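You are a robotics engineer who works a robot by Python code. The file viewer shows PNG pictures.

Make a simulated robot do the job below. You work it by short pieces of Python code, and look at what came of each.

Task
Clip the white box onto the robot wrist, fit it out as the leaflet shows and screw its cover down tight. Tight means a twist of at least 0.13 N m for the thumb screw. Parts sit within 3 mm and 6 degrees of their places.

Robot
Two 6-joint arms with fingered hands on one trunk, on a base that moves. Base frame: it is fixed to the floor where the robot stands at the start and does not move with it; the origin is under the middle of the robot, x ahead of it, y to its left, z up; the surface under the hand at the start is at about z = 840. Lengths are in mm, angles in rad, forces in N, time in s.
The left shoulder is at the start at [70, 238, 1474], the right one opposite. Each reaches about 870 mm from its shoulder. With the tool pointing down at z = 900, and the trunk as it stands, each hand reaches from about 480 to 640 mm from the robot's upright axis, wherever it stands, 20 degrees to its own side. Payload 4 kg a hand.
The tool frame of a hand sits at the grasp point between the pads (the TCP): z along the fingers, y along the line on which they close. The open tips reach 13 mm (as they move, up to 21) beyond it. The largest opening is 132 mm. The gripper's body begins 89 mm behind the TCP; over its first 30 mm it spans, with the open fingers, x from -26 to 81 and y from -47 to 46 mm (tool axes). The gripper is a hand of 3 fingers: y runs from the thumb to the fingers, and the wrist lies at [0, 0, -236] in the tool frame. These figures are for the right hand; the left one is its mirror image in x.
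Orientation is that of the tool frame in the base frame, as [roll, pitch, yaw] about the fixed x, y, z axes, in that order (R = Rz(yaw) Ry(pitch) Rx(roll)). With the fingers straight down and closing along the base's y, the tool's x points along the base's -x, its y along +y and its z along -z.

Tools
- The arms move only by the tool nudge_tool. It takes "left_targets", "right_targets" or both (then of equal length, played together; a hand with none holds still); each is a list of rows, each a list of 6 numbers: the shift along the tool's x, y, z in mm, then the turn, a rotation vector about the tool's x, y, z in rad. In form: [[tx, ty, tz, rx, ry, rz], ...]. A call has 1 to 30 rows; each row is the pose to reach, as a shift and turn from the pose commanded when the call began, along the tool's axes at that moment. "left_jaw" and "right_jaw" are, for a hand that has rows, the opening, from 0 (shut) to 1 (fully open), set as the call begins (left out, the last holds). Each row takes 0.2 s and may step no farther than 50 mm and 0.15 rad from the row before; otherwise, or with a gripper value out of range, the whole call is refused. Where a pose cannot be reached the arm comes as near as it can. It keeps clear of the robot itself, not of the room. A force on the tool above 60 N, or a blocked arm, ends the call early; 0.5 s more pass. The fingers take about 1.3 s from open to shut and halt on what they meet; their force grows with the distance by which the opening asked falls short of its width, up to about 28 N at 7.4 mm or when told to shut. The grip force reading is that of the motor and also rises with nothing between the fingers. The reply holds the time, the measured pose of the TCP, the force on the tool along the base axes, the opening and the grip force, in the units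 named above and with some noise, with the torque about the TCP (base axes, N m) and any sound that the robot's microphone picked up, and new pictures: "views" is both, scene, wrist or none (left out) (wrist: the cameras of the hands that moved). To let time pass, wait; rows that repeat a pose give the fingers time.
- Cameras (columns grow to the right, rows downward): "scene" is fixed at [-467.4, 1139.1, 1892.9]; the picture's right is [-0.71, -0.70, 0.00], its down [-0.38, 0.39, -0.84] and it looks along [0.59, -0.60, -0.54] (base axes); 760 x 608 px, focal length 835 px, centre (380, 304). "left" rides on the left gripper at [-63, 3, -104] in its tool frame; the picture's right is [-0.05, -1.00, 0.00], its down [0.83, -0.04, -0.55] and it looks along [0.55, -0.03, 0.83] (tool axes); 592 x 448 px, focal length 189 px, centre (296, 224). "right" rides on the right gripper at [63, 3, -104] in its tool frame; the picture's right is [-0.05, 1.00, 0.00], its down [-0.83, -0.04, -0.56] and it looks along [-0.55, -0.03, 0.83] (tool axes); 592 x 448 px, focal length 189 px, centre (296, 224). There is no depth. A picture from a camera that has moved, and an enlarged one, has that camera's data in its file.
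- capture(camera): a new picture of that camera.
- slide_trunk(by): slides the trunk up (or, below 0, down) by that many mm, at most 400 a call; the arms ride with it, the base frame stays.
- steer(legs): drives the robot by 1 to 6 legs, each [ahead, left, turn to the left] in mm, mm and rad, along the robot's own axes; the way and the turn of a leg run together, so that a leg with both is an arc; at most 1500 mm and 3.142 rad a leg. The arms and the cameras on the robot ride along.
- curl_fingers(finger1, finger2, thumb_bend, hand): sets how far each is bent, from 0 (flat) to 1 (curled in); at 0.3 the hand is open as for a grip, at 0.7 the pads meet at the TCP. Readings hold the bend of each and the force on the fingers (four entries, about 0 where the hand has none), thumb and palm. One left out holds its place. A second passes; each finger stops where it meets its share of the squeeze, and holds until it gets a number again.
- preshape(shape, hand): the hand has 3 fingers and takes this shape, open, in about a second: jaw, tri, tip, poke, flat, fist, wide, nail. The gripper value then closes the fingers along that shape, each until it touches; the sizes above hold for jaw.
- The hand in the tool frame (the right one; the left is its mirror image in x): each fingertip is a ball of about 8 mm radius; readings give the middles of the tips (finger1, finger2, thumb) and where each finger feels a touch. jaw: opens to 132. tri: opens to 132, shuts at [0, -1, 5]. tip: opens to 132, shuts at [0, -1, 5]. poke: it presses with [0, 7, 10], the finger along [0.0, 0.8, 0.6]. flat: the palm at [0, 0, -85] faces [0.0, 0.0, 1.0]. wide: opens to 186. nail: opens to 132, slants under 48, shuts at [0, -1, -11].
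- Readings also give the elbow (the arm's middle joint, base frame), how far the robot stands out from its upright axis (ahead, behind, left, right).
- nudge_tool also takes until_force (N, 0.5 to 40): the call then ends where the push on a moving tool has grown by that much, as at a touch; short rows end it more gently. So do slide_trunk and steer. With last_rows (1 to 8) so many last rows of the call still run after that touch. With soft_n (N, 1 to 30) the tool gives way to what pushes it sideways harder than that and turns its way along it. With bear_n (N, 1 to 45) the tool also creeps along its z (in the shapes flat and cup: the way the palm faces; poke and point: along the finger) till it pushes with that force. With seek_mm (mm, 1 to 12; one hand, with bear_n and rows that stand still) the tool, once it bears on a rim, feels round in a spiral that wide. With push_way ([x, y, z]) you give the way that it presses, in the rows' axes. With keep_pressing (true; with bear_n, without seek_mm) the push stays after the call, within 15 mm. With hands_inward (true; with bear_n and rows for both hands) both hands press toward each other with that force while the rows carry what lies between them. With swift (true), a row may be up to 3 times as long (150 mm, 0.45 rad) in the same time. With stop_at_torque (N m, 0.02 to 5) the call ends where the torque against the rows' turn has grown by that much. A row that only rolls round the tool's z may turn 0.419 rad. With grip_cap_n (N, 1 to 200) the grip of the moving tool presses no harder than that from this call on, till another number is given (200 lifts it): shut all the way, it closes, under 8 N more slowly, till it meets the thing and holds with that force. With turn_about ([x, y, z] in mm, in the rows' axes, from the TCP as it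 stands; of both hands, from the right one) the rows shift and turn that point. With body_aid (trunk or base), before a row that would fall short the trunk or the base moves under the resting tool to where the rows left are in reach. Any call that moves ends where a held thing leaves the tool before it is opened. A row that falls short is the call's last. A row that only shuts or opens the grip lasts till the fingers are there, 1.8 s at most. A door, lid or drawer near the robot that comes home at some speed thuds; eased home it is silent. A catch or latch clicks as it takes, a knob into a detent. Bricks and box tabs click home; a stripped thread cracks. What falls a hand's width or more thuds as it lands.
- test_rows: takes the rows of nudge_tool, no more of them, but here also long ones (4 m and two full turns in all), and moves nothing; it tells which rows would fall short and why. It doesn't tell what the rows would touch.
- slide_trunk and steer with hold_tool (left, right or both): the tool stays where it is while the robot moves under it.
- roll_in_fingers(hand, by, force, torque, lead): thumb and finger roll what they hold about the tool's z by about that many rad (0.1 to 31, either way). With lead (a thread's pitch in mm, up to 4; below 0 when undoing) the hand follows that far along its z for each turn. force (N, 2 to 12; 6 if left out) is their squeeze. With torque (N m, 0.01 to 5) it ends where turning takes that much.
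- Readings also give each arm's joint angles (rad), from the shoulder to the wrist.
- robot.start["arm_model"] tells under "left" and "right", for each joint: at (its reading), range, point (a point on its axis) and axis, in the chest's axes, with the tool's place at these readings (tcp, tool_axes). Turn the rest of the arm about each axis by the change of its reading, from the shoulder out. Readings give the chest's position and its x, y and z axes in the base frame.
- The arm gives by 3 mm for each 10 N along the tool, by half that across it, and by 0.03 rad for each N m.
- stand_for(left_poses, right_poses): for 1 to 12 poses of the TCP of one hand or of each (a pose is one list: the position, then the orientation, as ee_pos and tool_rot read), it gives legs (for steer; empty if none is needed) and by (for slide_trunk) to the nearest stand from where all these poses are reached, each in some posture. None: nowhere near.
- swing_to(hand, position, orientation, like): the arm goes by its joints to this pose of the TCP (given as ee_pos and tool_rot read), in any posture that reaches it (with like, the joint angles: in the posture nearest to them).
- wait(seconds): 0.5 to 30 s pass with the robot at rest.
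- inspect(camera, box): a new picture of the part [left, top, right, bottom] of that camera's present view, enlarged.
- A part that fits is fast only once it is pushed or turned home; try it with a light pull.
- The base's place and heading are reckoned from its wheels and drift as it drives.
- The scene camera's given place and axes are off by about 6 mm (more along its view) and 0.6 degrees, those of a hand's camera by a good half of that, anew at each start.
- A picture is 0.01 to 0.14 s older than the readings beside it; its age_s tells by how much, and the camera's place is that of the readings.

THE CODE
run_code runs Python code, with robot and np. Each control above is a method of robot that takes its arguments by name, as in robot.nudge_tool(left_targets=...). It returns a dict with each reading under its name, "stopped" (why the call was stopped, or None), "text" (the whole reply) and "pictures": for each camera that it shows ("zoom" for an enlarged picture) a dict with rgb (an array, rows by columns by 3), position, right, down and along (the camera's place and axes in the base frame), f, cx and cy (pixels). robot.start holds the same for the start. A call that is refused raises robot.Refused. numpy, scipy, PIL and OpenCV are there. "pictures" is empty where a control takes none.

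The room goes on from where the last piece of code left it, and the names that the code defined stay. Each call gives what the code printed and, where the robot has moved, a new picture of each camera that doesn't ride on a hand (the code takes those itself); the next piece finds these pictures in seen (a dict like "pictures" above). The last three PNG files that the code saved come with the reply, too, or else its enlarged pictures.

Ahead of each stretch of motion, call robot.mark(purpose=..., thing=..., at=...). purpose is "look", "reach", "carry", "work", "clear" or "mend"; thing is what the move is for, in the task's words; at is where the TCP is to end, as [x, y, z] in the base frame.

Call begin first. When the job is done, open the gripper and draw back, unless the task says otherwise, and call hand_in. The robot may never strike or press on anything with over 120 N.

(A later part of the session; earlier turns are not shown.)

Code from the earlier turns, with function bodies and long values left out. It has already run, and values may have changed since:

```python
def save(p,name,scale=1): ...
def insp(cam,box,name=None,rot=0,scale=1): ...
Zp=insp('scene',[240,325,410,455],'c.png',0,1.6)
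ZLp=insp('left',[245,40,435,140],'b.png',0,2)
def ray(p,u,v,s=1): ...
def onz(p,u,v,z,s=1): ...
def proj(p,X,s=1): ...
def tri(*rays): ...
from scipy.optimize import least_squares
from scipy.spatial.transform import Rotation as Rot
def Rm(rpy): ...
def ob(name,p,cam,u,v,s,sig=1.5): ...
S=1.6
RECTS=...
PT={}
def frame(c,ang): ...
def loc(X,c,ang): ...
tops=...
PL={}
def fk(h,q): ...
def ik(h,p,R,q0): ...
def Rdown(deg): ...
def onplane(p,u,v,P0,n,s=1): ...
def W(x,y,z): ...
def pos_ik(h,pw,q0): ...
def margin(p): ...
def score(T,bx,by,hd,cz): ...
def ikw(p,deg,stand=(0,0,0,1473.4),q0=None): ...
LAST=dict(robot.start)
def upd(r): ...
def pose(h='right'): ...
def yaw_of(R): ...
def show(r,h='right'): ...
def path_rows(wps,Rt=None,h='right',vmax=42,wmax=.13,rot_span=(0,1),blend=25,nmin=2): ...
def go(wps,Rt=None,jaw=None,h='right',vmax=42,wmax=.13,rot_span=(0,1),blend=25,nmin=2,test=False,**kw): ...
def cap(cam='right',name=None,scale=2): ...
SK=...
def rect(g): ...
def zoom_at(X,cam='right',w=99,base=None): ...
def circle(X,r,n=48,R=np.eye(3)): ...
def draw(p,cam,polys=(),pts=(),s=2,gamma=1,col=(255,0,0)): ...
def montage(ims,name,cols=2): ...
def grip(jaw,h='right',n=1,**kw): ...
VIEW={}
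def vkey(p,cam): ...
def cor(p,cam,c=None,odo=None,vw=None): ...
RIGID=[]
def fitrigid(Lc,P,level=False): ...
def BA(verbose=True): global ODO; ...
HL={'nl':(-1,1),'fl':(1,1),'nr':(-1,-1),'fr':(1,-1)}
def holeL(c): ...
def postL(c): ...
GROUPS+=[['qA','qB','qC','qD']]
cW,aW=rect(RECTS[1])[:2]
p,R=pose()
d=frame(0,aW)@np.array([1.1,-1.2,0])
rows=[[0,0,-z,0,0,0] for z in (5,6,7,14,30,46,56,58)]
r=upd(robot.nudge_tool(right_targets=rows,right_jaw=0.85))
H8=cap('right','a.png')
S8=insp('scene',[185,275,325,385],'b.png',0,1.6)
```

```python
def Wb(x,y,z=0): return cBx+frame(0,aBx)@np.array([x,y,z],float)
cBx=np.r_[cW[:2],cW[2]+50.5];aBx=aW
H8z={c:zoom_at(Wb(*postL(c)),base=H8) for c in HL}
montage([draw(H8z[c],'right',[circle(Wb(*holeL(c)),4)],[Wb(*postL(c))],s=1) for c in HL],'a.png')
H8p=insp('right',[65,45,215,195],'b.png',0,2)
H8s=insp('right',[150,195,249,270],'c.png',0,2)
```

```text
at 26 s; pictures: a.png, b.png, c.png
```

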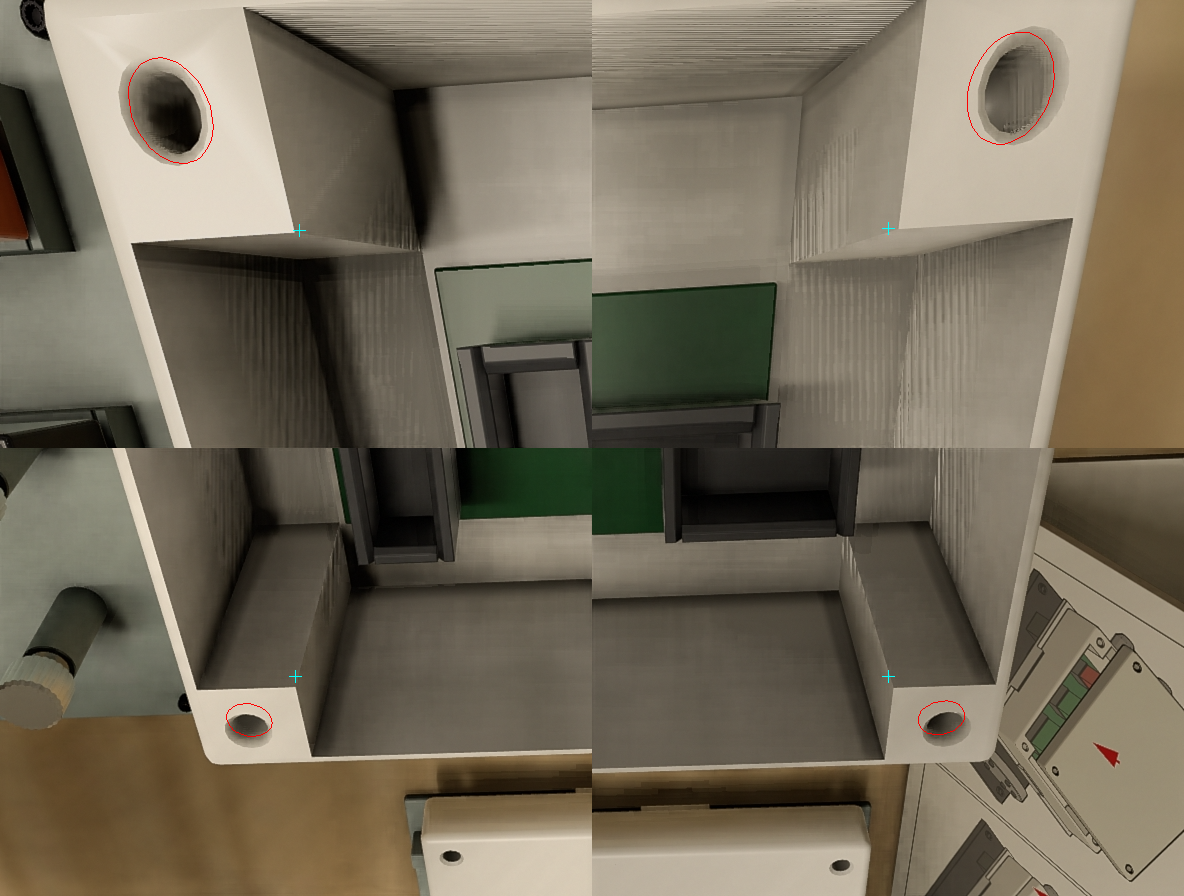

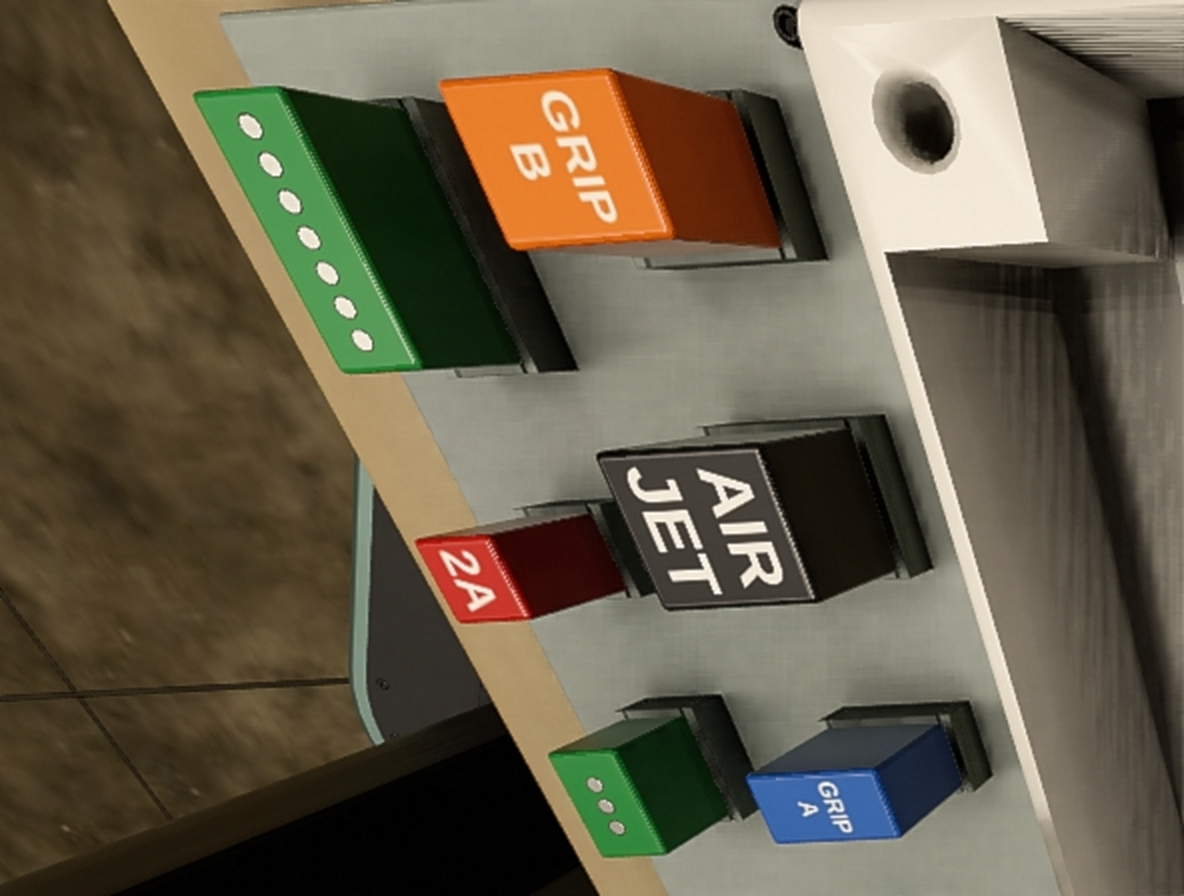

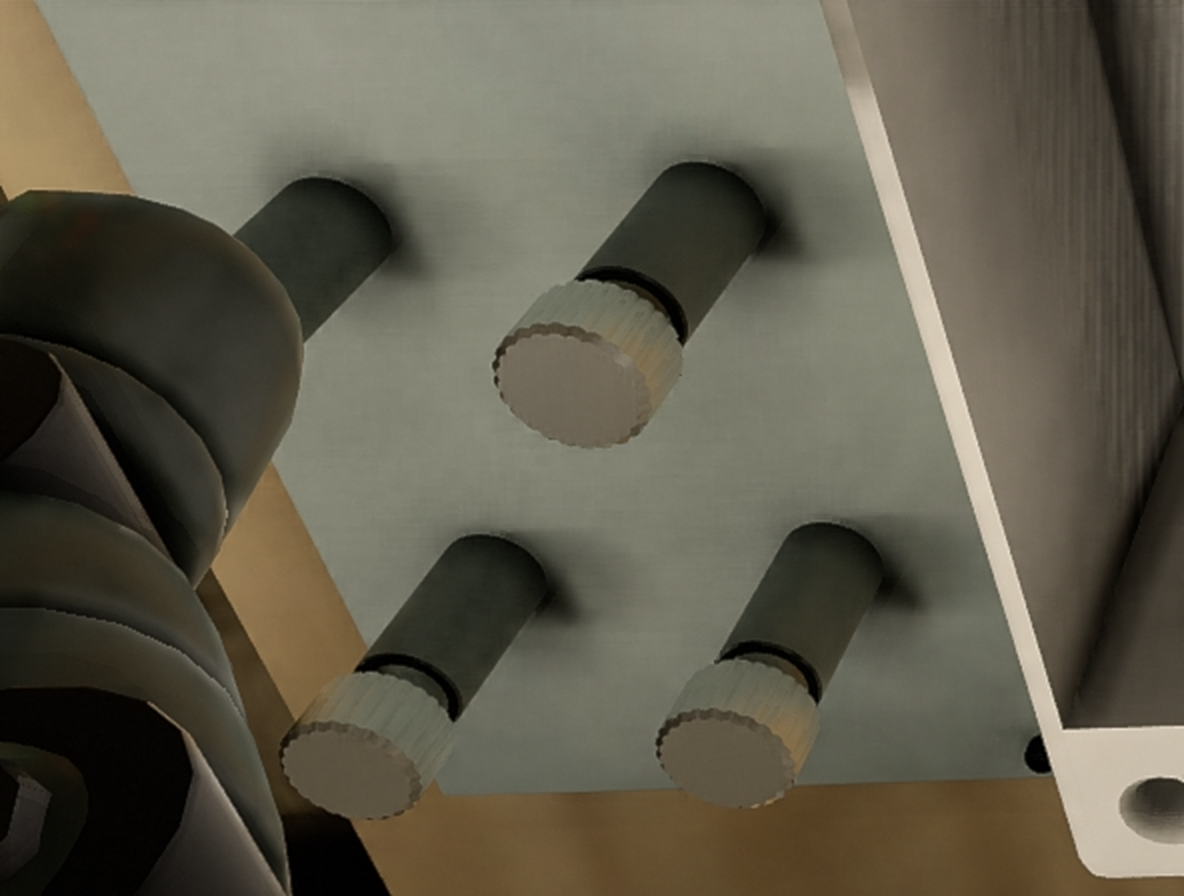

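```python
for c,a in [('nl',(294.5,232)),('fl',(307.5,229)),('nr',(296,238.5)),('fr',(301,239))]: ob('P_'+c,H8z[c],'right',*a,1,1)
ob('ch_nl',H8z['nr'],'right',451,409,1,1);ob('ch_fl',H8z['fr'],'right',248,417,1,1)
for n,a in [('H_fl',(90,376)),('H_nl',(428,558)),('H_nr',(945,244)),('H_fr',(611,85)),('P_fl',(155,372)),('P_nl',(431,519)),('P_nr',(885,249)),('P_fr',(612,115))]: ob(n,S8,'scene',*a,S)
gB=['P_'+c for c in HL]+['H_'+c for c in HL];LB=[postL(c) for c in HL]+[holeL(c) for c in HL]
for n,l in zip(gB,LB): PT[n]=Wb(*l)
RIGID.append((gB,LB,.1,True))
t8={'orange':[(610,68),(671,238),(511,250),(439,79)],'black':[(759,446),(813,601),(665,610),(596,452)],'blue':[(876,768),(901,838),(773,844),(747,773)],
'gbig':[(279,87),(419,370),(342,375),(193,92)],'red':[(488,535),(529,618),(459,623),(416,538)],'gsmall':[(614,751),(665,854),(602,857),(548,754)]}
for n,(a,b) in tops.items():
    b=[b[3],b[0],b[1],b[2]]
    for i in range(4):
        nm=f'{n}{i}';ob(nm,ZLp,'left',*a[i],2,2);ob(nm,Zp,'scene',*b[i],S,2);ob(nm,H8p,'right',*t8[n][i],2,3)
    GROUPS.append([f'{n}{i}' for i in range(4)])
for n,a in [('gb1',(250,126)),('gb7',(362,340)),('gs1',(595,785)),('gs3',(617,828))]: ob(n,H8p,'right',*a,2)
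for n,a in [('s_fl',(572,387)),('s_fr',(724,760)),('s_nr',(349,771))]: ob(n,H8s,'right',*a,2,2)
BA();BA(False)
def summary():
    global cBx,aBx
    t,R=fitrigid(LB,[PT[n] for n in gB],True);cBx,aBx=t,yaw_of(R);print('box',cBx,aBx,'plate',rect(RECTS[1]))
    for n in tops:
        c,a,wy,wx=rect([f'{n}{i}' for i in (1,0,3,2)]);PL[n]=c;print(n,c,'ang %.1f wy %.1f wx %.1f'%(a,wy,wx))
    print([PT[n] for n in ('s_fl','s_fr','s_nl','s_nr')],PT['pp_nl'],PT['t_k'])
summary()
```

```text
scene [ 2.58  2.46 -6.91] [-0.19  0.75  0.3 ] sd [3.25 2.24 1.93] [0.05 0.09 0.07]
left [-1.01  0.83 -3.  ] [ 0.2  -0.3   0.13] sd [1.01 1.66 2.  ] [0.19 0.14 0.14]
right [-0.38 -0.5   2.09] [-0.47 -0.08 -0.01] sd [0.62 1.22 1.67] [0.07 0.09 0.11]
odo [-2.14 -0.2 ] 0.06437167669650926
res kblack_nl scene [ 2.66 -0.18]
cost 63.43144325409368 371
box [659.84 336.34 984.91] 4.762994096187631 plate (array([660.09, 336.43, 932.04]), np.float64(4.796325093278605), np.float64(185.38619967984545), np.float64(136.42554272422075))
orange [499.06 413.09 892.18] ang 4.2 wy 21.5 wx 28.7
black [503.66 358.46 892.64] ang 4.2 wy 27.0 wx 31.3
blue [508.07 303.69 892.28] ang 4.0 wy 15.7 wx 29.0
gbig [446.2  401.42 884.46] ang 4.1 wy 39.6 wx 15.0
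red [450.71 346.94 888.48] ang 3.9 wy 15.2 wx 15.3
gsmall [454.58 299.18 884.12] ang 4.4 wy 24.3 wx 15.4
[array([513.52, 229.07, 892.34]), array([518.61, 164.32, 892.36]), array([458.65, 224.66, 892.3 ]), array([464.16, 159.85, 892.3 ])] [413.93 435.34 845.1 ] [523.71  -2.8  839.06]
at 26 s; pictures: none, as the robot has not moved
```

```python
YP=-85.3
for p_ in ([560,350,1020],[540,353,1020],[520,353,1040],[560,353,1045],[500,410,960],[500,410,1030],[540,400,1045],[446,400,960],[500,380,1030]): print(p_,ikw(p_,YP,(3.5,141.2,60.7,1493)))
hov=np.r_[PL['black'][:2],930]
go([[545,352,1020],hov],Rdown(YP),test=True)
robot.mark(purpose='reach',thing='black relay',at=[503.7,358.5,889])
r=upd(robot.preshape(shape='tip',hand='right'));show(r)
r=go([[545,352,1020],hov],Rdown(YP),jaw=48/132,blend=40)
H9=cap('right','a.png')
S9=insp('scene',[230,300,370,430],'b.png',0,1.6)
```

```text
[560, 350, 1020] (array([ 0.14,  0.45,  0.  ,  1.66,  0.46, -1.79,  1.02]), np.float64(0.0), np.float64(0.21))
[540, 353, 1020] (array([ 0.12,  0.41,  0.  ,  1.71,  0.42, -1.82,  1.03]), np.float64(0.0), np.float64(0.19))
[520, 353, 1040] (array([ 0.1 ,  0.39,  0.  ,  1.81,  0.41, -1.9 ,  1.07]), np.float64(0.0), np.float64(0.11))
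[560, 353, 1045] (array([ 0.17,  0.47,  0.  ,  1.71,  0.49, -1.86,  1.04]), np.float64(0.0), np.float64(0.15))
[500, 410, 960] (array([ 0.19,  0.16,  0.  ,  1.49,  0.16, -1.69,  0.96]), np.float64(0.0), np.float64(0.32))
[500, 410, 1030] (array([ 0.22,  0.19,  0.  ,  1.67,  0.19, -1.9 ,  1.  ]), np.float64(0.0), np.float64(0.11))
[540, 400, 1045] (array([ 0.27,  0.3 ,  0.  ,  1.63,  0.31, -1.9 ,  1.  ]), np.float64(0.0), np.float64(0.11))
[446, 400, 960] (array([ 0.08,  0.05,  0.  ,  1.64,  0.05, -1.73,  0.98]), np.float64(0.0), np.float64(0.28))
[500, 380, 1030] (array([ 0.14,  0.26,  0.  ,  1.76,  0.27, -1.9 ,  1.03]), np.float64(0.0), np.float64(0.1))
8 every row is in reach
right fingertips at the last pose, as now bent (base frame): [[590.0, 377.0, 933.0], [592.0, 353.0, 933.0], [416.0, 351.0, 934.0]]
t 26.7 stop: None | pos [ 660.8  335.7 1024.3] yaw -85.17 z-axis [-0.008, 0.006, -1.0] F [0.1, -0.8, 0.1] M [-0.01, -0.03, -0.03] w 132.2 gf 0.0
    right_finger forces: [0.0, 0.0, 0.1, 0.0, 0.0, 0.0]
    right_fingertips: [[12.0, 73.8, 5.3], [-11.6, 73.9, 5.2], [0.3, -76.4, 4.1]]
    right_joint angles: [0.302, 0.613, 0.0, 1.344, 0.595, -1.682, 0.841]
t 29.4 stop: None | pos [503.1 359.3 930.4] yaw -85.06 z-axis [0.001, -0.003, -1.0] F [-0.4, -0.3, 0.1] M [0.0, 0.02, -0.06] w 46.6 gf 0.0
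    right_finger forces: [0.0, 0.1, 0.0, 0.0, 0.0, 0.1]
    right_fingertips: [[12.0, 32.7, 5.2], [-11.7, 32.3, 4.4], [-0.3, -32.9, 3.7]]
    right_joint angles: [0.054, 0.265, 0.0, 1.553, 0.264, -1.607, 0.967]
    right joints allow a turn about the tool's z of: [1.92, -3.84]
at 29 s; pictures: scene, a.png, b.png
```

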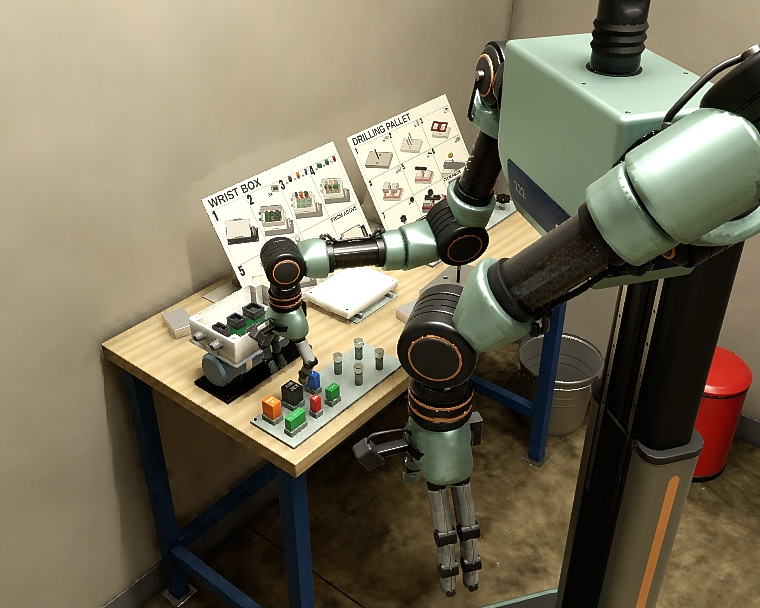

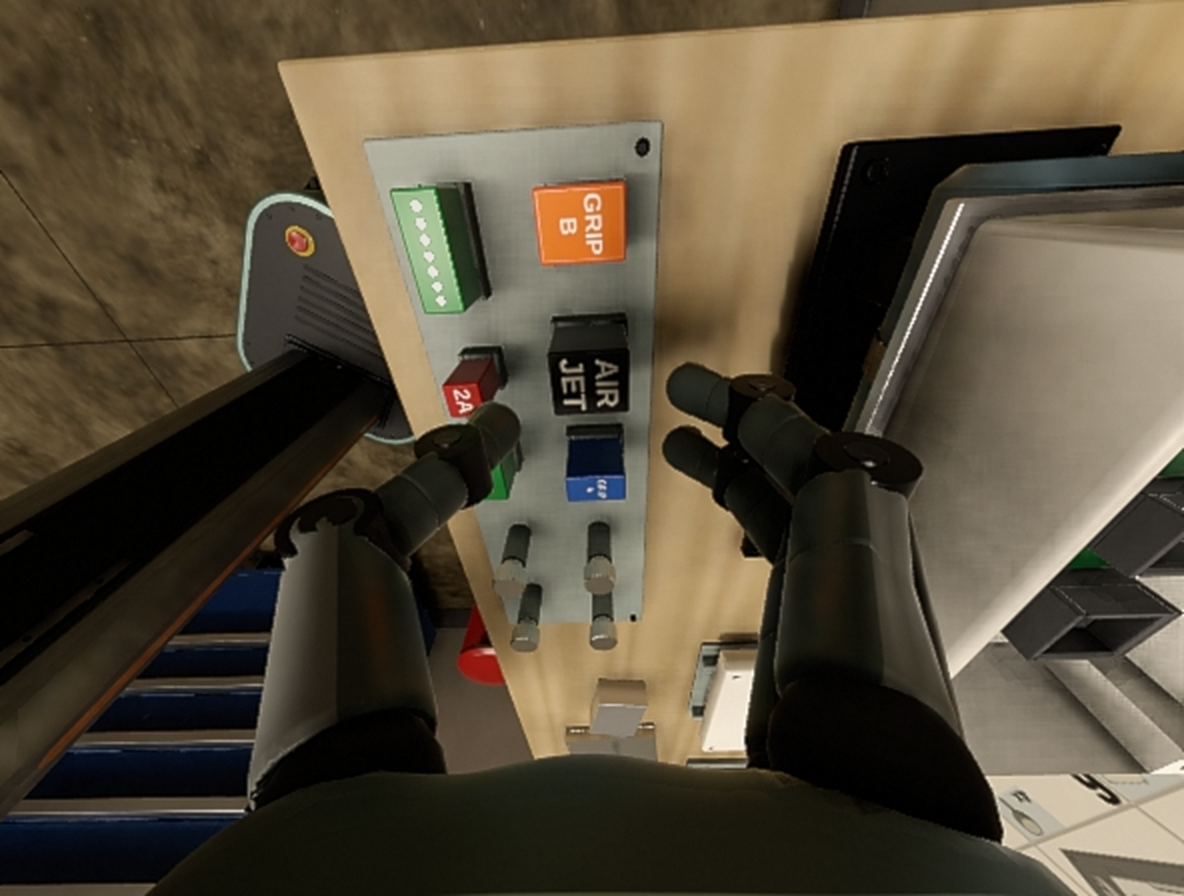

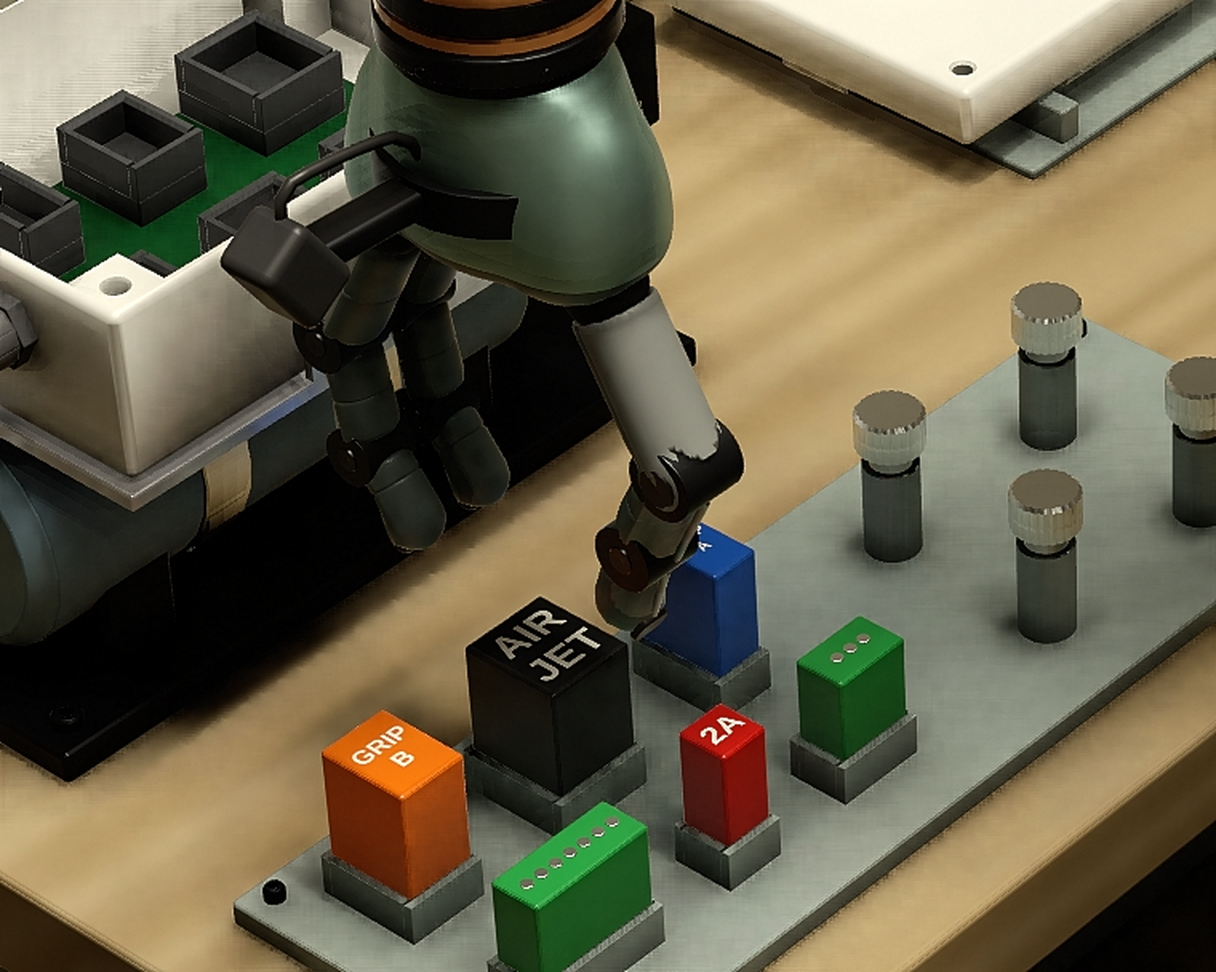

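```python
P9,R9=pose();q=cor(S9,'scene')
for nm,uv,x in [('pip',(316,345),23),('dip',(345,460),22),('tip1',(415,519),12),('tip2',(481,477),-12),('tpip',(652,486),12),('tdip',(617,561),11)]:
    print(nm,(onplane(q,*uv,P9+R9@[x,0,0],R9[:,0],S)-P9)@R9)
def boxpoly(c,a,wx,wy): return np.array([c+frame(0,a)@np.array([sx*wx/2,sy*wy/2,0]) for sx,sy in((1,1),(1,-1),(-1,-1),(-1,1))])
DIM={'orange':(28.7,21.3),'black':(31.3,27.1),'blue':(29,15.7),'gbig':(15.2,39.6),'red':(15.3,15.2),'gsmall':(15.3,24.3)}
H9a=insp('right',[185,80,385,260])
tips=[P9+R9@np.array(t) for t in LAST['right_fingertips']]
def sphere_outline(X,r,p,cam):
    d=X-cor(p,cam)['position'];L=np.linalg.norm(d);d/=L;a=np.cross(d,[0,0,1.]);a/=np.linalg.norm(a);b=np.cross(d,a)
    return circle(X-d*r*r/L,r*np.sqrt(1-r*r/L/L),R=np.stack([a,b,d],1))
draw(H9a,'right',[boxpoly(PL[n],4.7,*DIM[n]) for n in PL]+[sphere_outline(t,8,H9a,'right') for t in tips],tips,gamma=.7).save('a.png')
H9b=insp('right',[245,145,344,220])
draw(H9b,'right',[boxpoly(PL['black'],4.7,*DIM['black'])],gamma=.6).save('b.png')
draw(S9,'scene',[sphere_outline(t,8,S9,'scene') for t in tips],tips,s=1.6,gamma=.7).save('c.png')
```

```text
pip [ 23.    50.35 -47.18]
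dip [ 22.    44.72 -13.44]
tip1 [12.   31.76  4.98]
tip2 [-12.    32.14   6.1 ]
tpip [ 12.   -53.49 -46.74]
tdip [ 11.   -38.82 -15.93]
at 29 s; pictures: a.png, b.png, c.png
```

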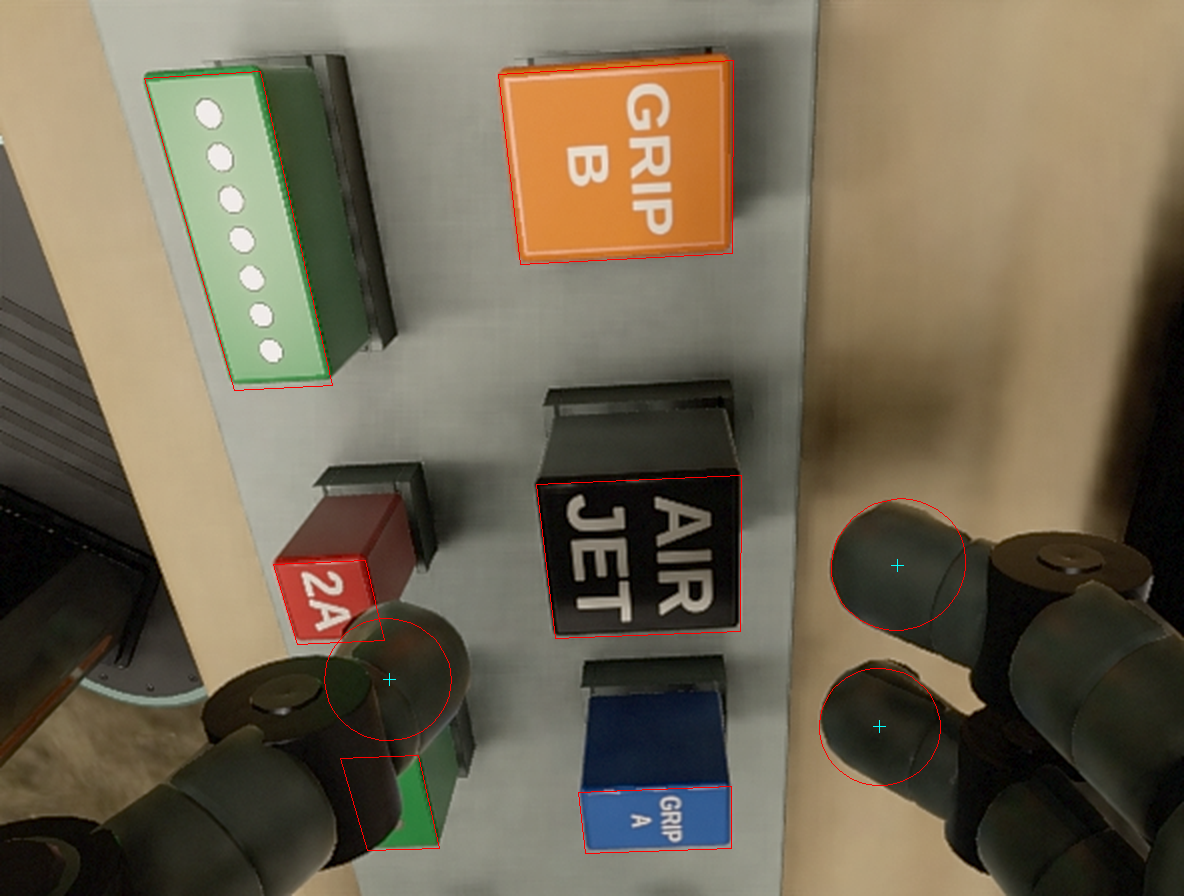

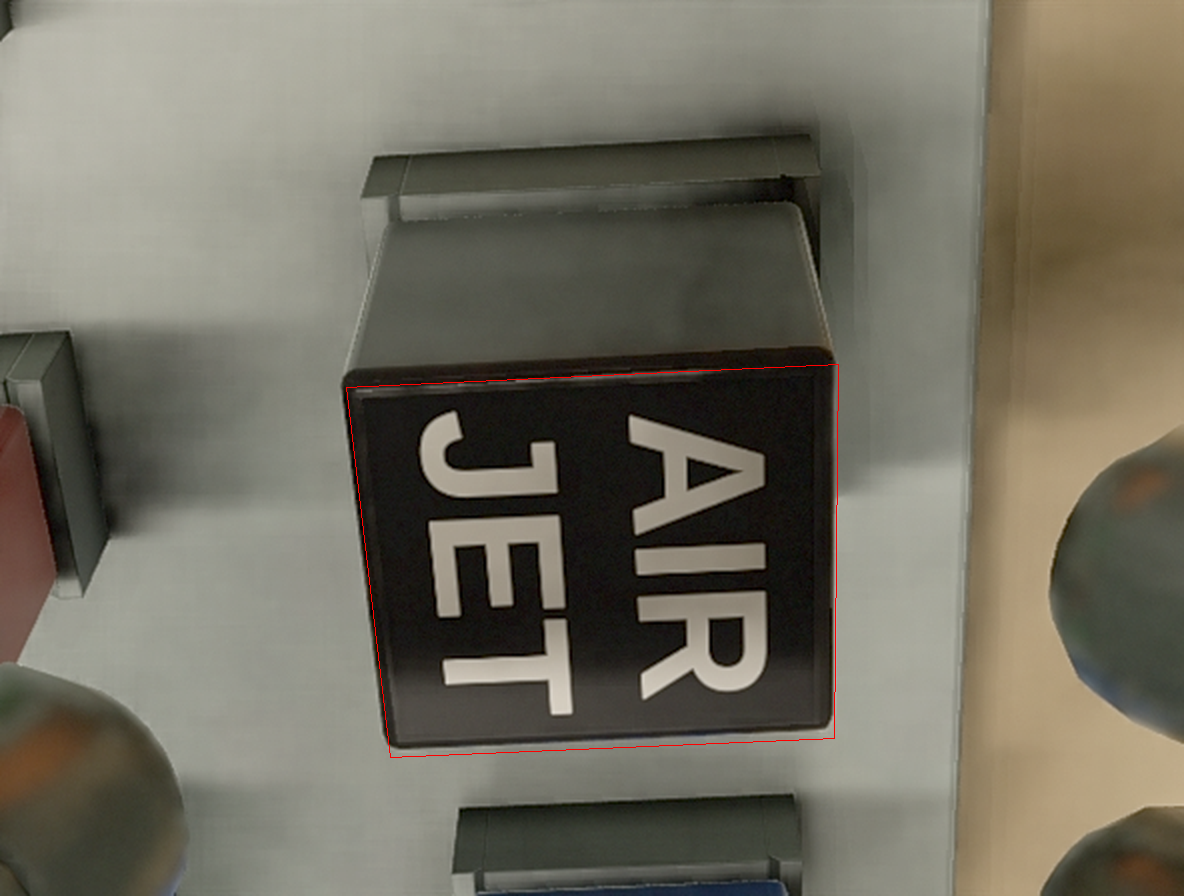

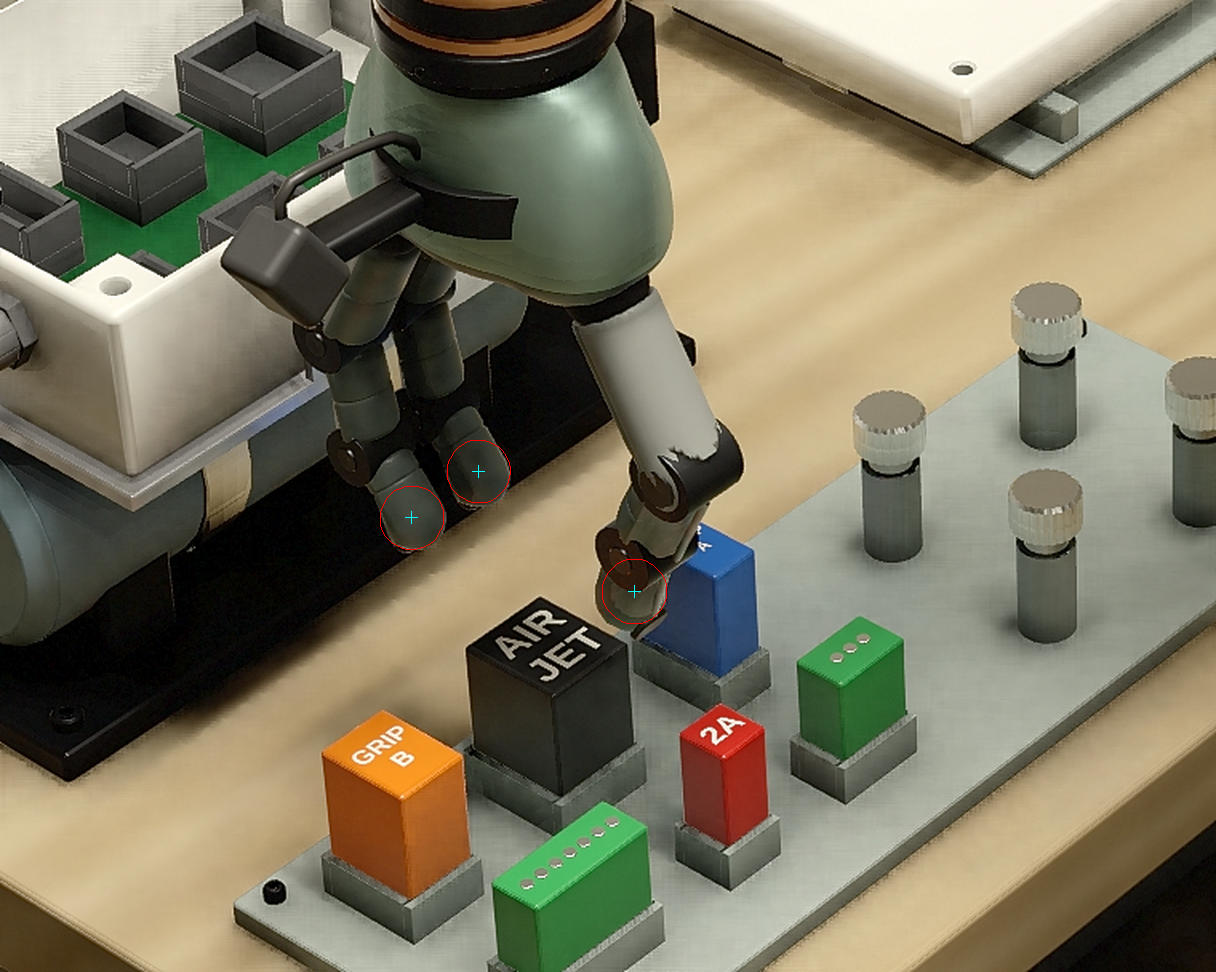

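```python
r=go([[503.4,359.2,890.6]],Rdown(YP),jaw=43/132,vmax=16)
r=grip(0)
H10=insp('right',[235,150,365,270],'a.png',0,2)
```

```text
t 30.7 stop: None | pos [504.5 356.4 890.2] yaw -85.29 z-axis [-0.0, -0.001, -1.0] F [-0.8, -0.1, -0.4] M [0.01, 0.01, -0.05] w 42.6 gf 0.1
    right_finger forces: [0.0, 0.0, 0.1, 0.0, 0.0, 0.0]
    right_fingertips: [[12.2, 29.4, 4.5], [-11.8, 29.4, 5.1], [-0.3, -31.2, 4.1]]
    right_joint angles: [0.065, 0.237, 0.0, 1.419, 0.236, -1.484, 0.941]
    right joints allow a turn about the tool's z of: [1.92, -3.84]
t 31.8 stop: None | pos [505.  356.3 890.3] yaw -85.29 z-axis [-0.0, -0.001, -1.0] F [0.1, -0.2, 0.2] M [0.01, -0.01, -0.01] w 28.0 gf 27.8
    right_mean force: [0.15, 0.05, 0.08]
    right_finger forces: [8.9, 8.9, 0.0, 0.0, 17.7, 0.0]
    right_fingertips: [[12.3, 22.5, 4.7], [-11.7, 21.7, 5.1], [0.2, -22.1, 3.7]]
    right_touch: [[10.9, 15.5, 5.1], [-12.0, 16.1, 4.8], [0.0, -16.7, 3.8]]
    right_joint angles: [0.065, 0.237, 0.0, 1.419, 0.236, -1.484, 0.939]
    right joints allow a turn about the tool's z of: [1.92, -3.84]
at 32 s; pictures: scene, a.png
```

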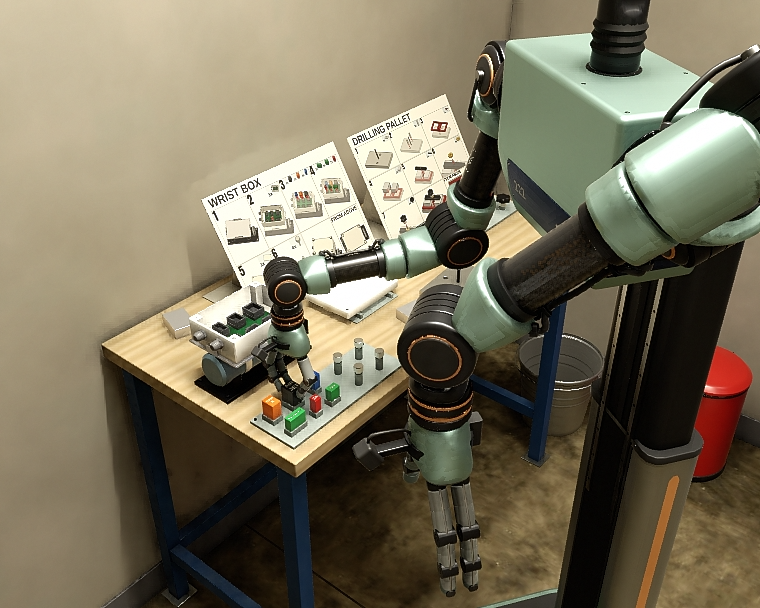

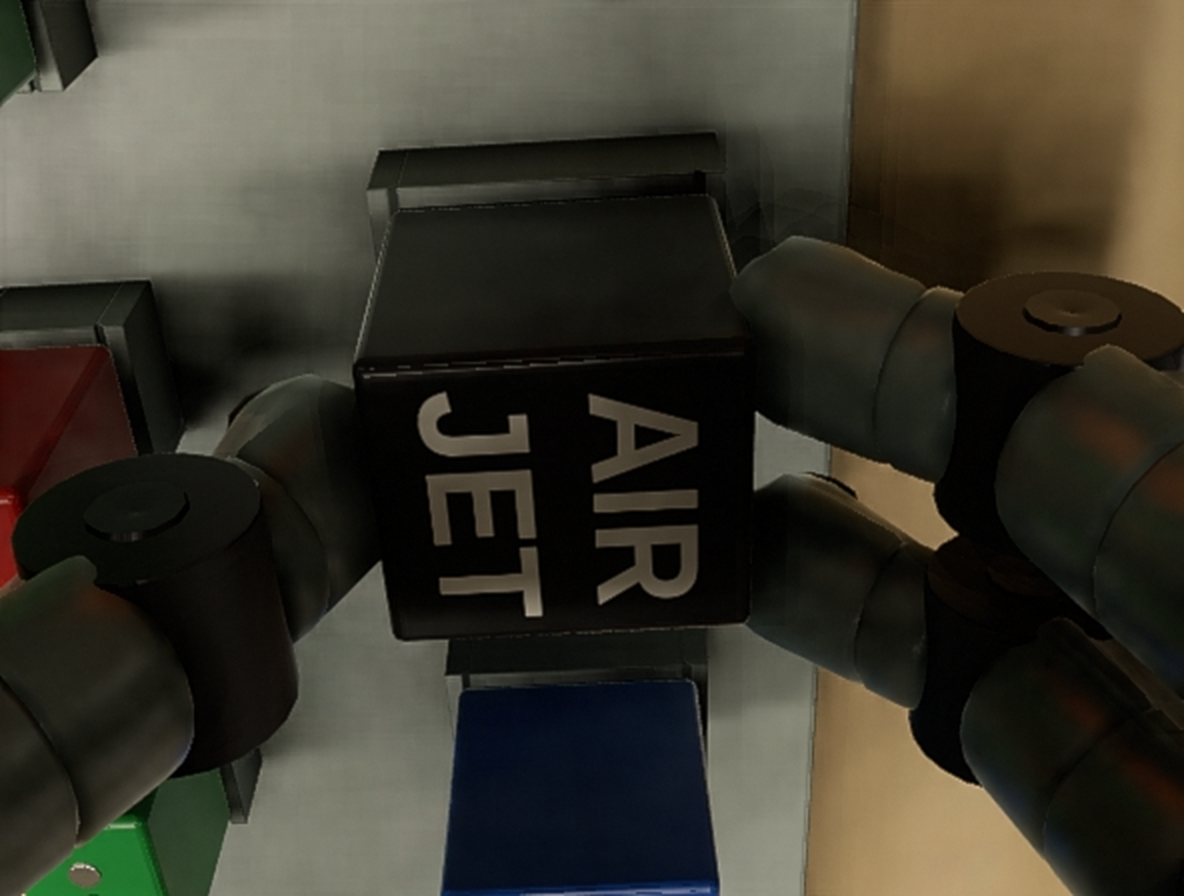

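```python
cB,aB=rect(RECTS[4])[:2]
zs=np.mean([PT[n][2] for n in PT if n[0]=='k' and n[1]!='_'])-cB[2];print('socket top',zs)
SOCK={};SDIM={}
for n in SK:
    Q=np.array([loc(onz(cor(p,'right'),u,v,cB[2]+zs,2),cB,aB) for p,u,v in SK[n]])
    SOCK[n]=Q.mean(0);SDIM[n]=((Q[1]+Q[2]-Q[0]-Q[3])[0]/2,(Q[0]+Q[1]-Q[2]-Q[3])[1]/2);print(n,SOCK[n],np.round(SDIM[n],1))
P10,R10=pose();q=cor(H10,'right')
Q=np.array([onz(q,*uv,PL['black'][2]-.4,2) for uv in [(352,362),(754,338),(751,624),(395,641)]]);print((Q-P10)@R10)
inh=(Q.mean(0)-P10)@R10;print(inh)
tg=Wb(*SOCK['black'])-Rdown(aBx-90)@np.r_[inh[:2],0];tg[2]=1006
robot.mark(purpose='carry',thing='black relay',at=[float(tg[0]),float(tg[1]),989])
p=P10.copy()
wps=[p+[0,0,30],np.r_[p[:2]+[10,-3],1000],[565,338,1038],np.r_[tg[:2],1038],tg]
go(wps,Rdown(aBx-90),test=True)
```

```text
socket top -26.11218361856629
red [-27.97  49.86 -26.11] [17.9 17.7]
blue [ 24.99  45.93 -26.11] [30.8 17.9]
gsmall [-27.9    7.86 -26.11] [18.  26.8]
orange [ 24.99   4.82 -26.11] [30.8 24.1]
gbig [-27.96 -43.17 -26.11] [17.9 42. ]
black [ 24.99 -42.19 -26.11] [33.9 30. ]
[[ 16.16 -16.42  -1.95]
 [ 16.49  14.87  -1.96]
 [-11.24  15.21  -1.94]
 [-11.39 -16.4   -1.92]]
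[ 2.51 -0.69 -1.94]
11 every row is in reach
right fingertips at the last pose, as now bent (base frame): [[709.0, 308.0, 1001.0], [711.0, 285.0, 1001.0], [666.0, 293.0, 1002.0]]
at 32 s; pictures: scene
```

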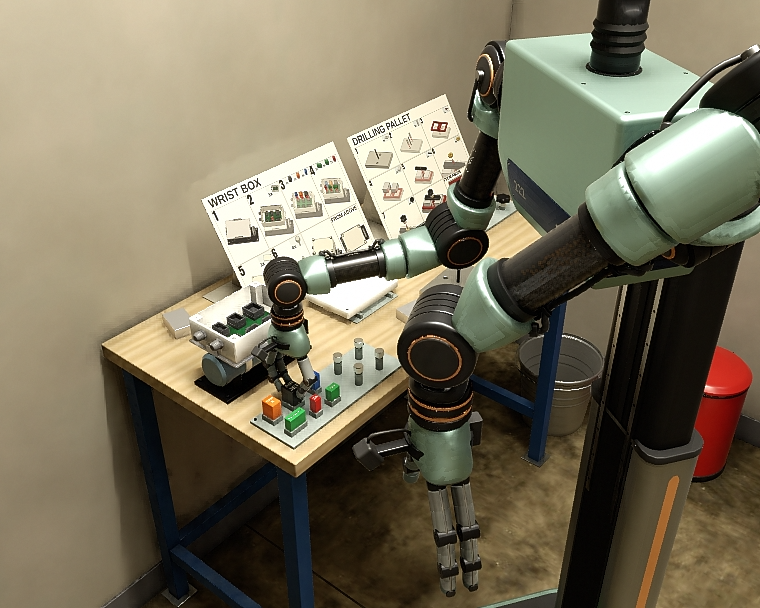

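```python
tg[2]=1010
wps=[p+[0,0,30],np.r_[p[:2]+[10,-3],1000],[565,338,1040],np.r_[tg[:2],1040],tg]
r=go(wps,Rdown(aBx-90),vmax=32,blend=22)
print(tg)
H11=insp('right',[235,150,365,270]);draw(H11,'right',[boxpoly(Wb(*SOCK['black']),aBx,*SDIM['black'])],gamma=.6).save('a.png')
S11=insp('scene',[215,280,295,344]);draw(S11,'scene',[boxpoly(Wb(*SOCK['black']),aBx,*SDIM['black'])],s=1.6,gamma=.6).save('b.png')
```

```text
t 34.9 stop: None | pos [ 688.2  296.3 1010.5] yaw -85.29 z-axis [-0.0, -0.001, -1.0] F [-0.2, 0.0, -0.7] M [0.0, 0.04, 0.0] w 28.1 gf 28.1
    right_finger forces: [13.0, 13.0, 0.0, 0.1, 26.0, 0.1]
    right_fingertips: [[12.3, 22.5, 4.7], [-11.7, 21.7, 5.1], [-0.3, -21.1, 2.6]]
    right_touch: [[10.6, 17.4, 5.4], [-11.6, 17.2, 5.4], [-0.2, -15.4, 3.1]]
    right_joint angles: [0.253, 0.702, 0.0, 1.279, 0.675, -1.595, 0.789]
    right joints allow a turn about the tool's z of: [2.094, -3.665]
[ 689.14  293.93 1010.  ]
at 35 s; pictures: scene, a.png, b.png
```

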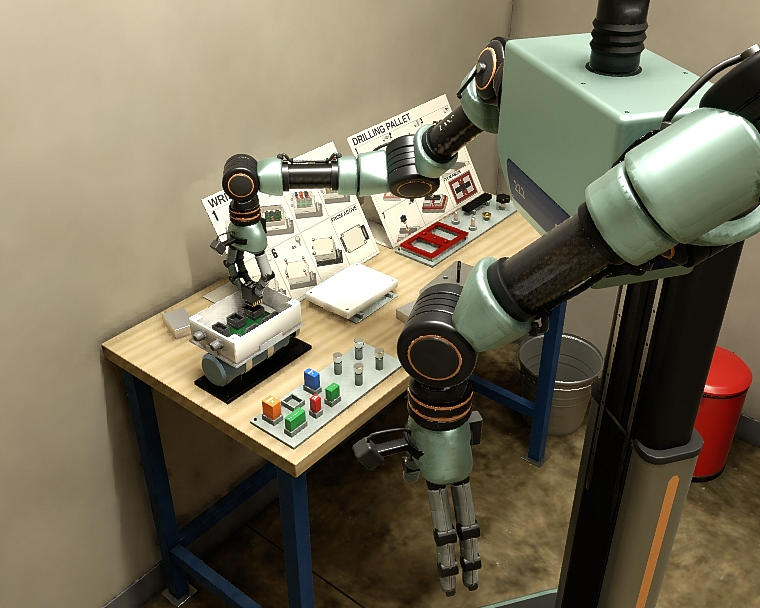

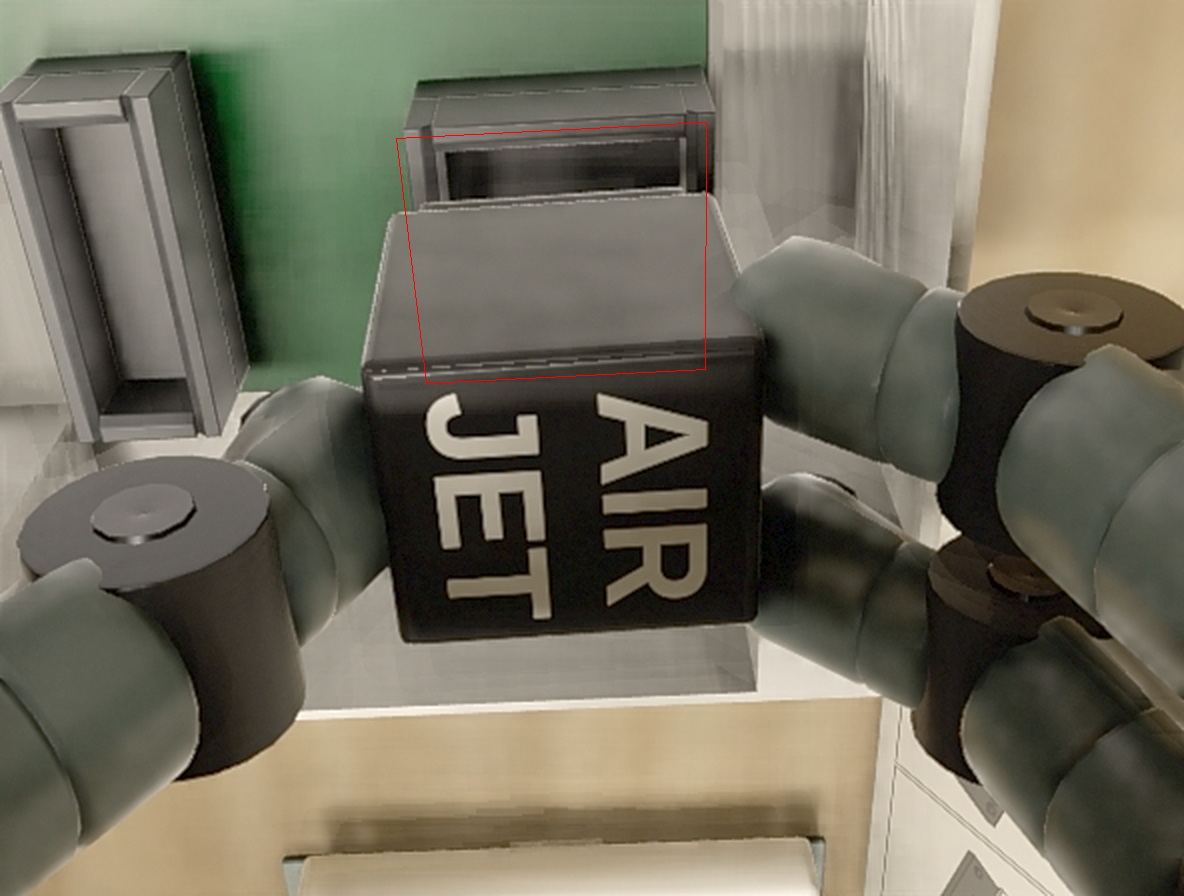

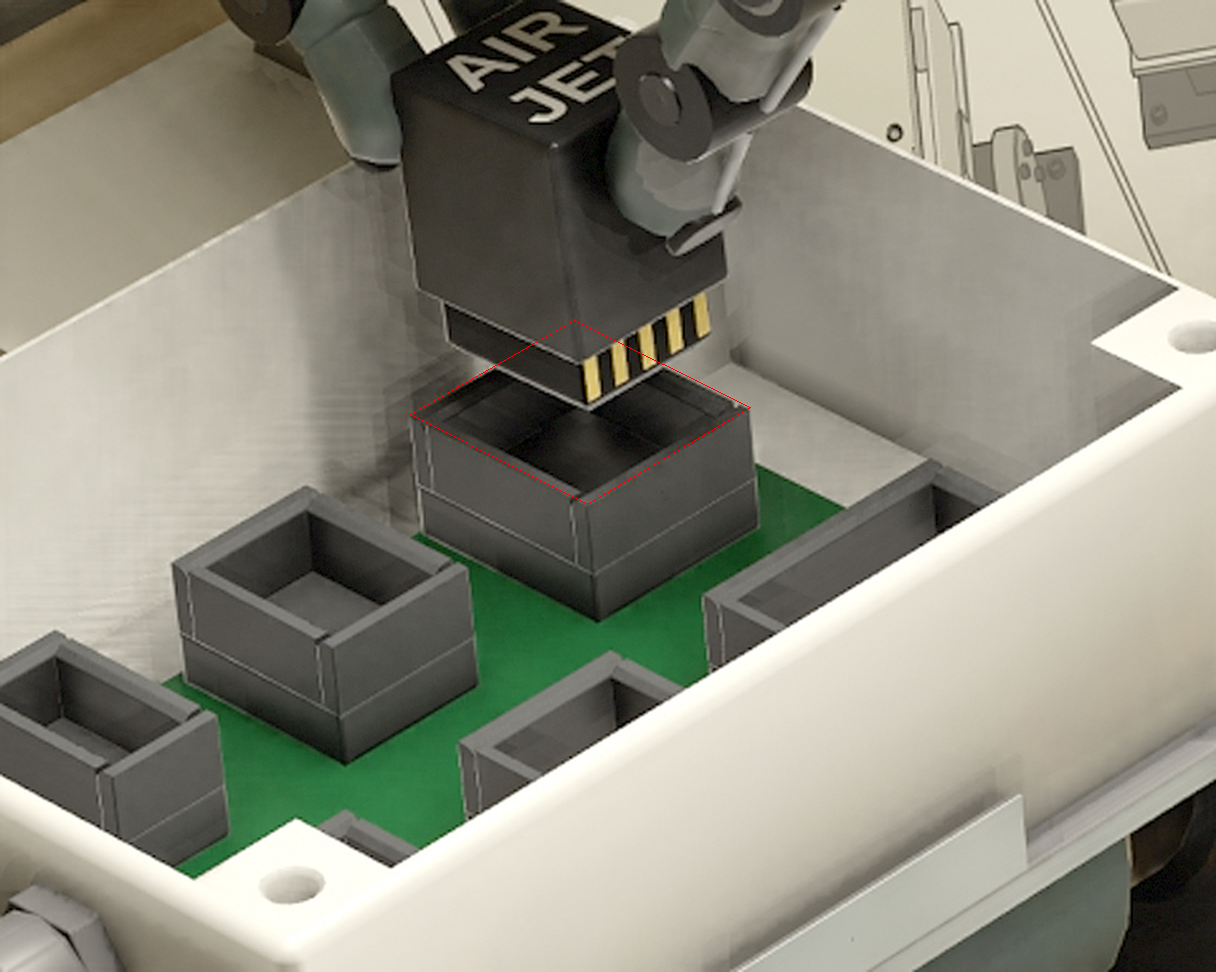

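```python
CS={'nl':(-1,1),'fl':(1,1),'nr':(-1,-1),'fr':(1,-1)}
def sockpt(n,c): return Wb(SOCK[n][0]+CS[c][0]*SDIM[n][0]/2,SOCK[n][1]+CS[c][1]*SDIM[n][1]/2,SOCK[n][2])
def refine_view(p,picks,s=2,cam='right'):
    # picks: (X,u,v); nudge this view's pose within the reading noise
    def f(w):
        q=cor(p,cam,vw=w);return np.r_[np.concatenate([(proj(q,X,s)-[u,v])/2 for X,u,v in picks]),w/[.7,.7,.5,.003,.003,.003]]
    r=least_squares(f,np.zeros(6),x_scale=[1,1,1,.003,.003,.003]);VIEW[vkey(p,cam)]=r.x;print('view',r.x[:3],np.degrees(r.x[3:]),'res',r.fun[:-6]*2)
def plugpt(code,d):
    lv,c=code.split('_');sx,sy=CS[c]
    if lv=='t': return np.array([sx*d[0]/2,sy*d[1]/2,d[2]])
    if lv=='b': return np.array([sx*d[0]/2,sy*d[1]/2,0])
    return np.array([sx*(d[0]/2-d[3]),sy*(d[1]/2-d[3]),-d[4]])
def fit_plug(obs,d0,guess,dsig=(.3,.3,1,.5,1.5)):
    qs=[cor(p,cam) for _,p,cam,_,_,_ in obs]
    def f(x):
        R=frame(0,aBx)@Rot.from_rotvec(x[3:6]).as_matrix();d=np.array(d0)+x[6:]
        return np.r_[np.concatenate([(proj(q,x[:3]+R@plugpt(code,d),s)-[u,v])/3 for q,(code,p,cam,u,v,s) in zip(qs,obs)]),x[6:]/dsig,x[3:6]/.1,(x[2]-guess[2])/3]
    r=least_squares(f,np.r_[guess,np.zeros(8)],x_scale=[1,1,1,.02,.02,.02,1,1,1,1,1]);x=r.x
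    R=frame(0,aBx)@Rot.from_rotvec(x[3:6]).as_matrix();d=np.array(d0)+x[6:]
    print('dims',d,'tilt deg',np.degrees(x[3:6]),'maxres px',np.abs(r.fun[:2*len(obs)]).max()*3)
    return x[:3],R,d
refine_view(H11,[(sockpt('black','nl'),404,129),(sockpt('black','fl'),714,111),(sockpt('gbig','fl'),168,96),(sockpt('gbig','fr'),220,435),(sockpt('gbig','nr'),79,443)])
h=lambda c,u,v,p=H11:(c,p,'right',u,v,2)
s_=lambda c,u,v,p=S11:(c,p,'scene',u,v,1.6)
P11,R11=pose()
c,R,d=fit_plug([h('t_nl',361,365),h('t_fl',762,337),h('t_fr',757,622),h('t_nr',401,644),h('b_nl',387,216),h('b_fl',713,193),
 s_('t_fl',391,74),s_('t_nl',553,145),s_('b_fl',418,290),s_('b_nl',581,362),s_('b_nr',727,277),s_('f_fl',448,341),s_('f_nl',589,408),s_('f_nr',712,334)],(31.5,27.5,32,2,9),P11+[0,2.5,-30])
print('shoulder vs socket',loc(c,Wb(*SOCK['black']),aBx),'foot',loc(c-R[:,2]*d[4],Wb(*SOCK['black']),aBx),'top in tool',(c+R[:,2]*d[2]-P11)@R11)
```

```text
view [-0.91  1.16 -0.44] [ 0.02 -0.   -0.16] res [  3.34   0.63   2.16   3.26 -14.4   -0.04   4.92  -0.7    4.51  -2.53]
dims [31.49 27.39 33.12  2.28  8.91] tilt deg [-0.05  2.03  0.3 ] maxres px 4.029465455783793
shoulder vs socket [-1.04 -0.   21.23] foot [-1.35 -0.01 12.33] top in tool [ 0.09  0.19 -2.62]
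at 35 s; pictures: none, as the robot has not moved
```

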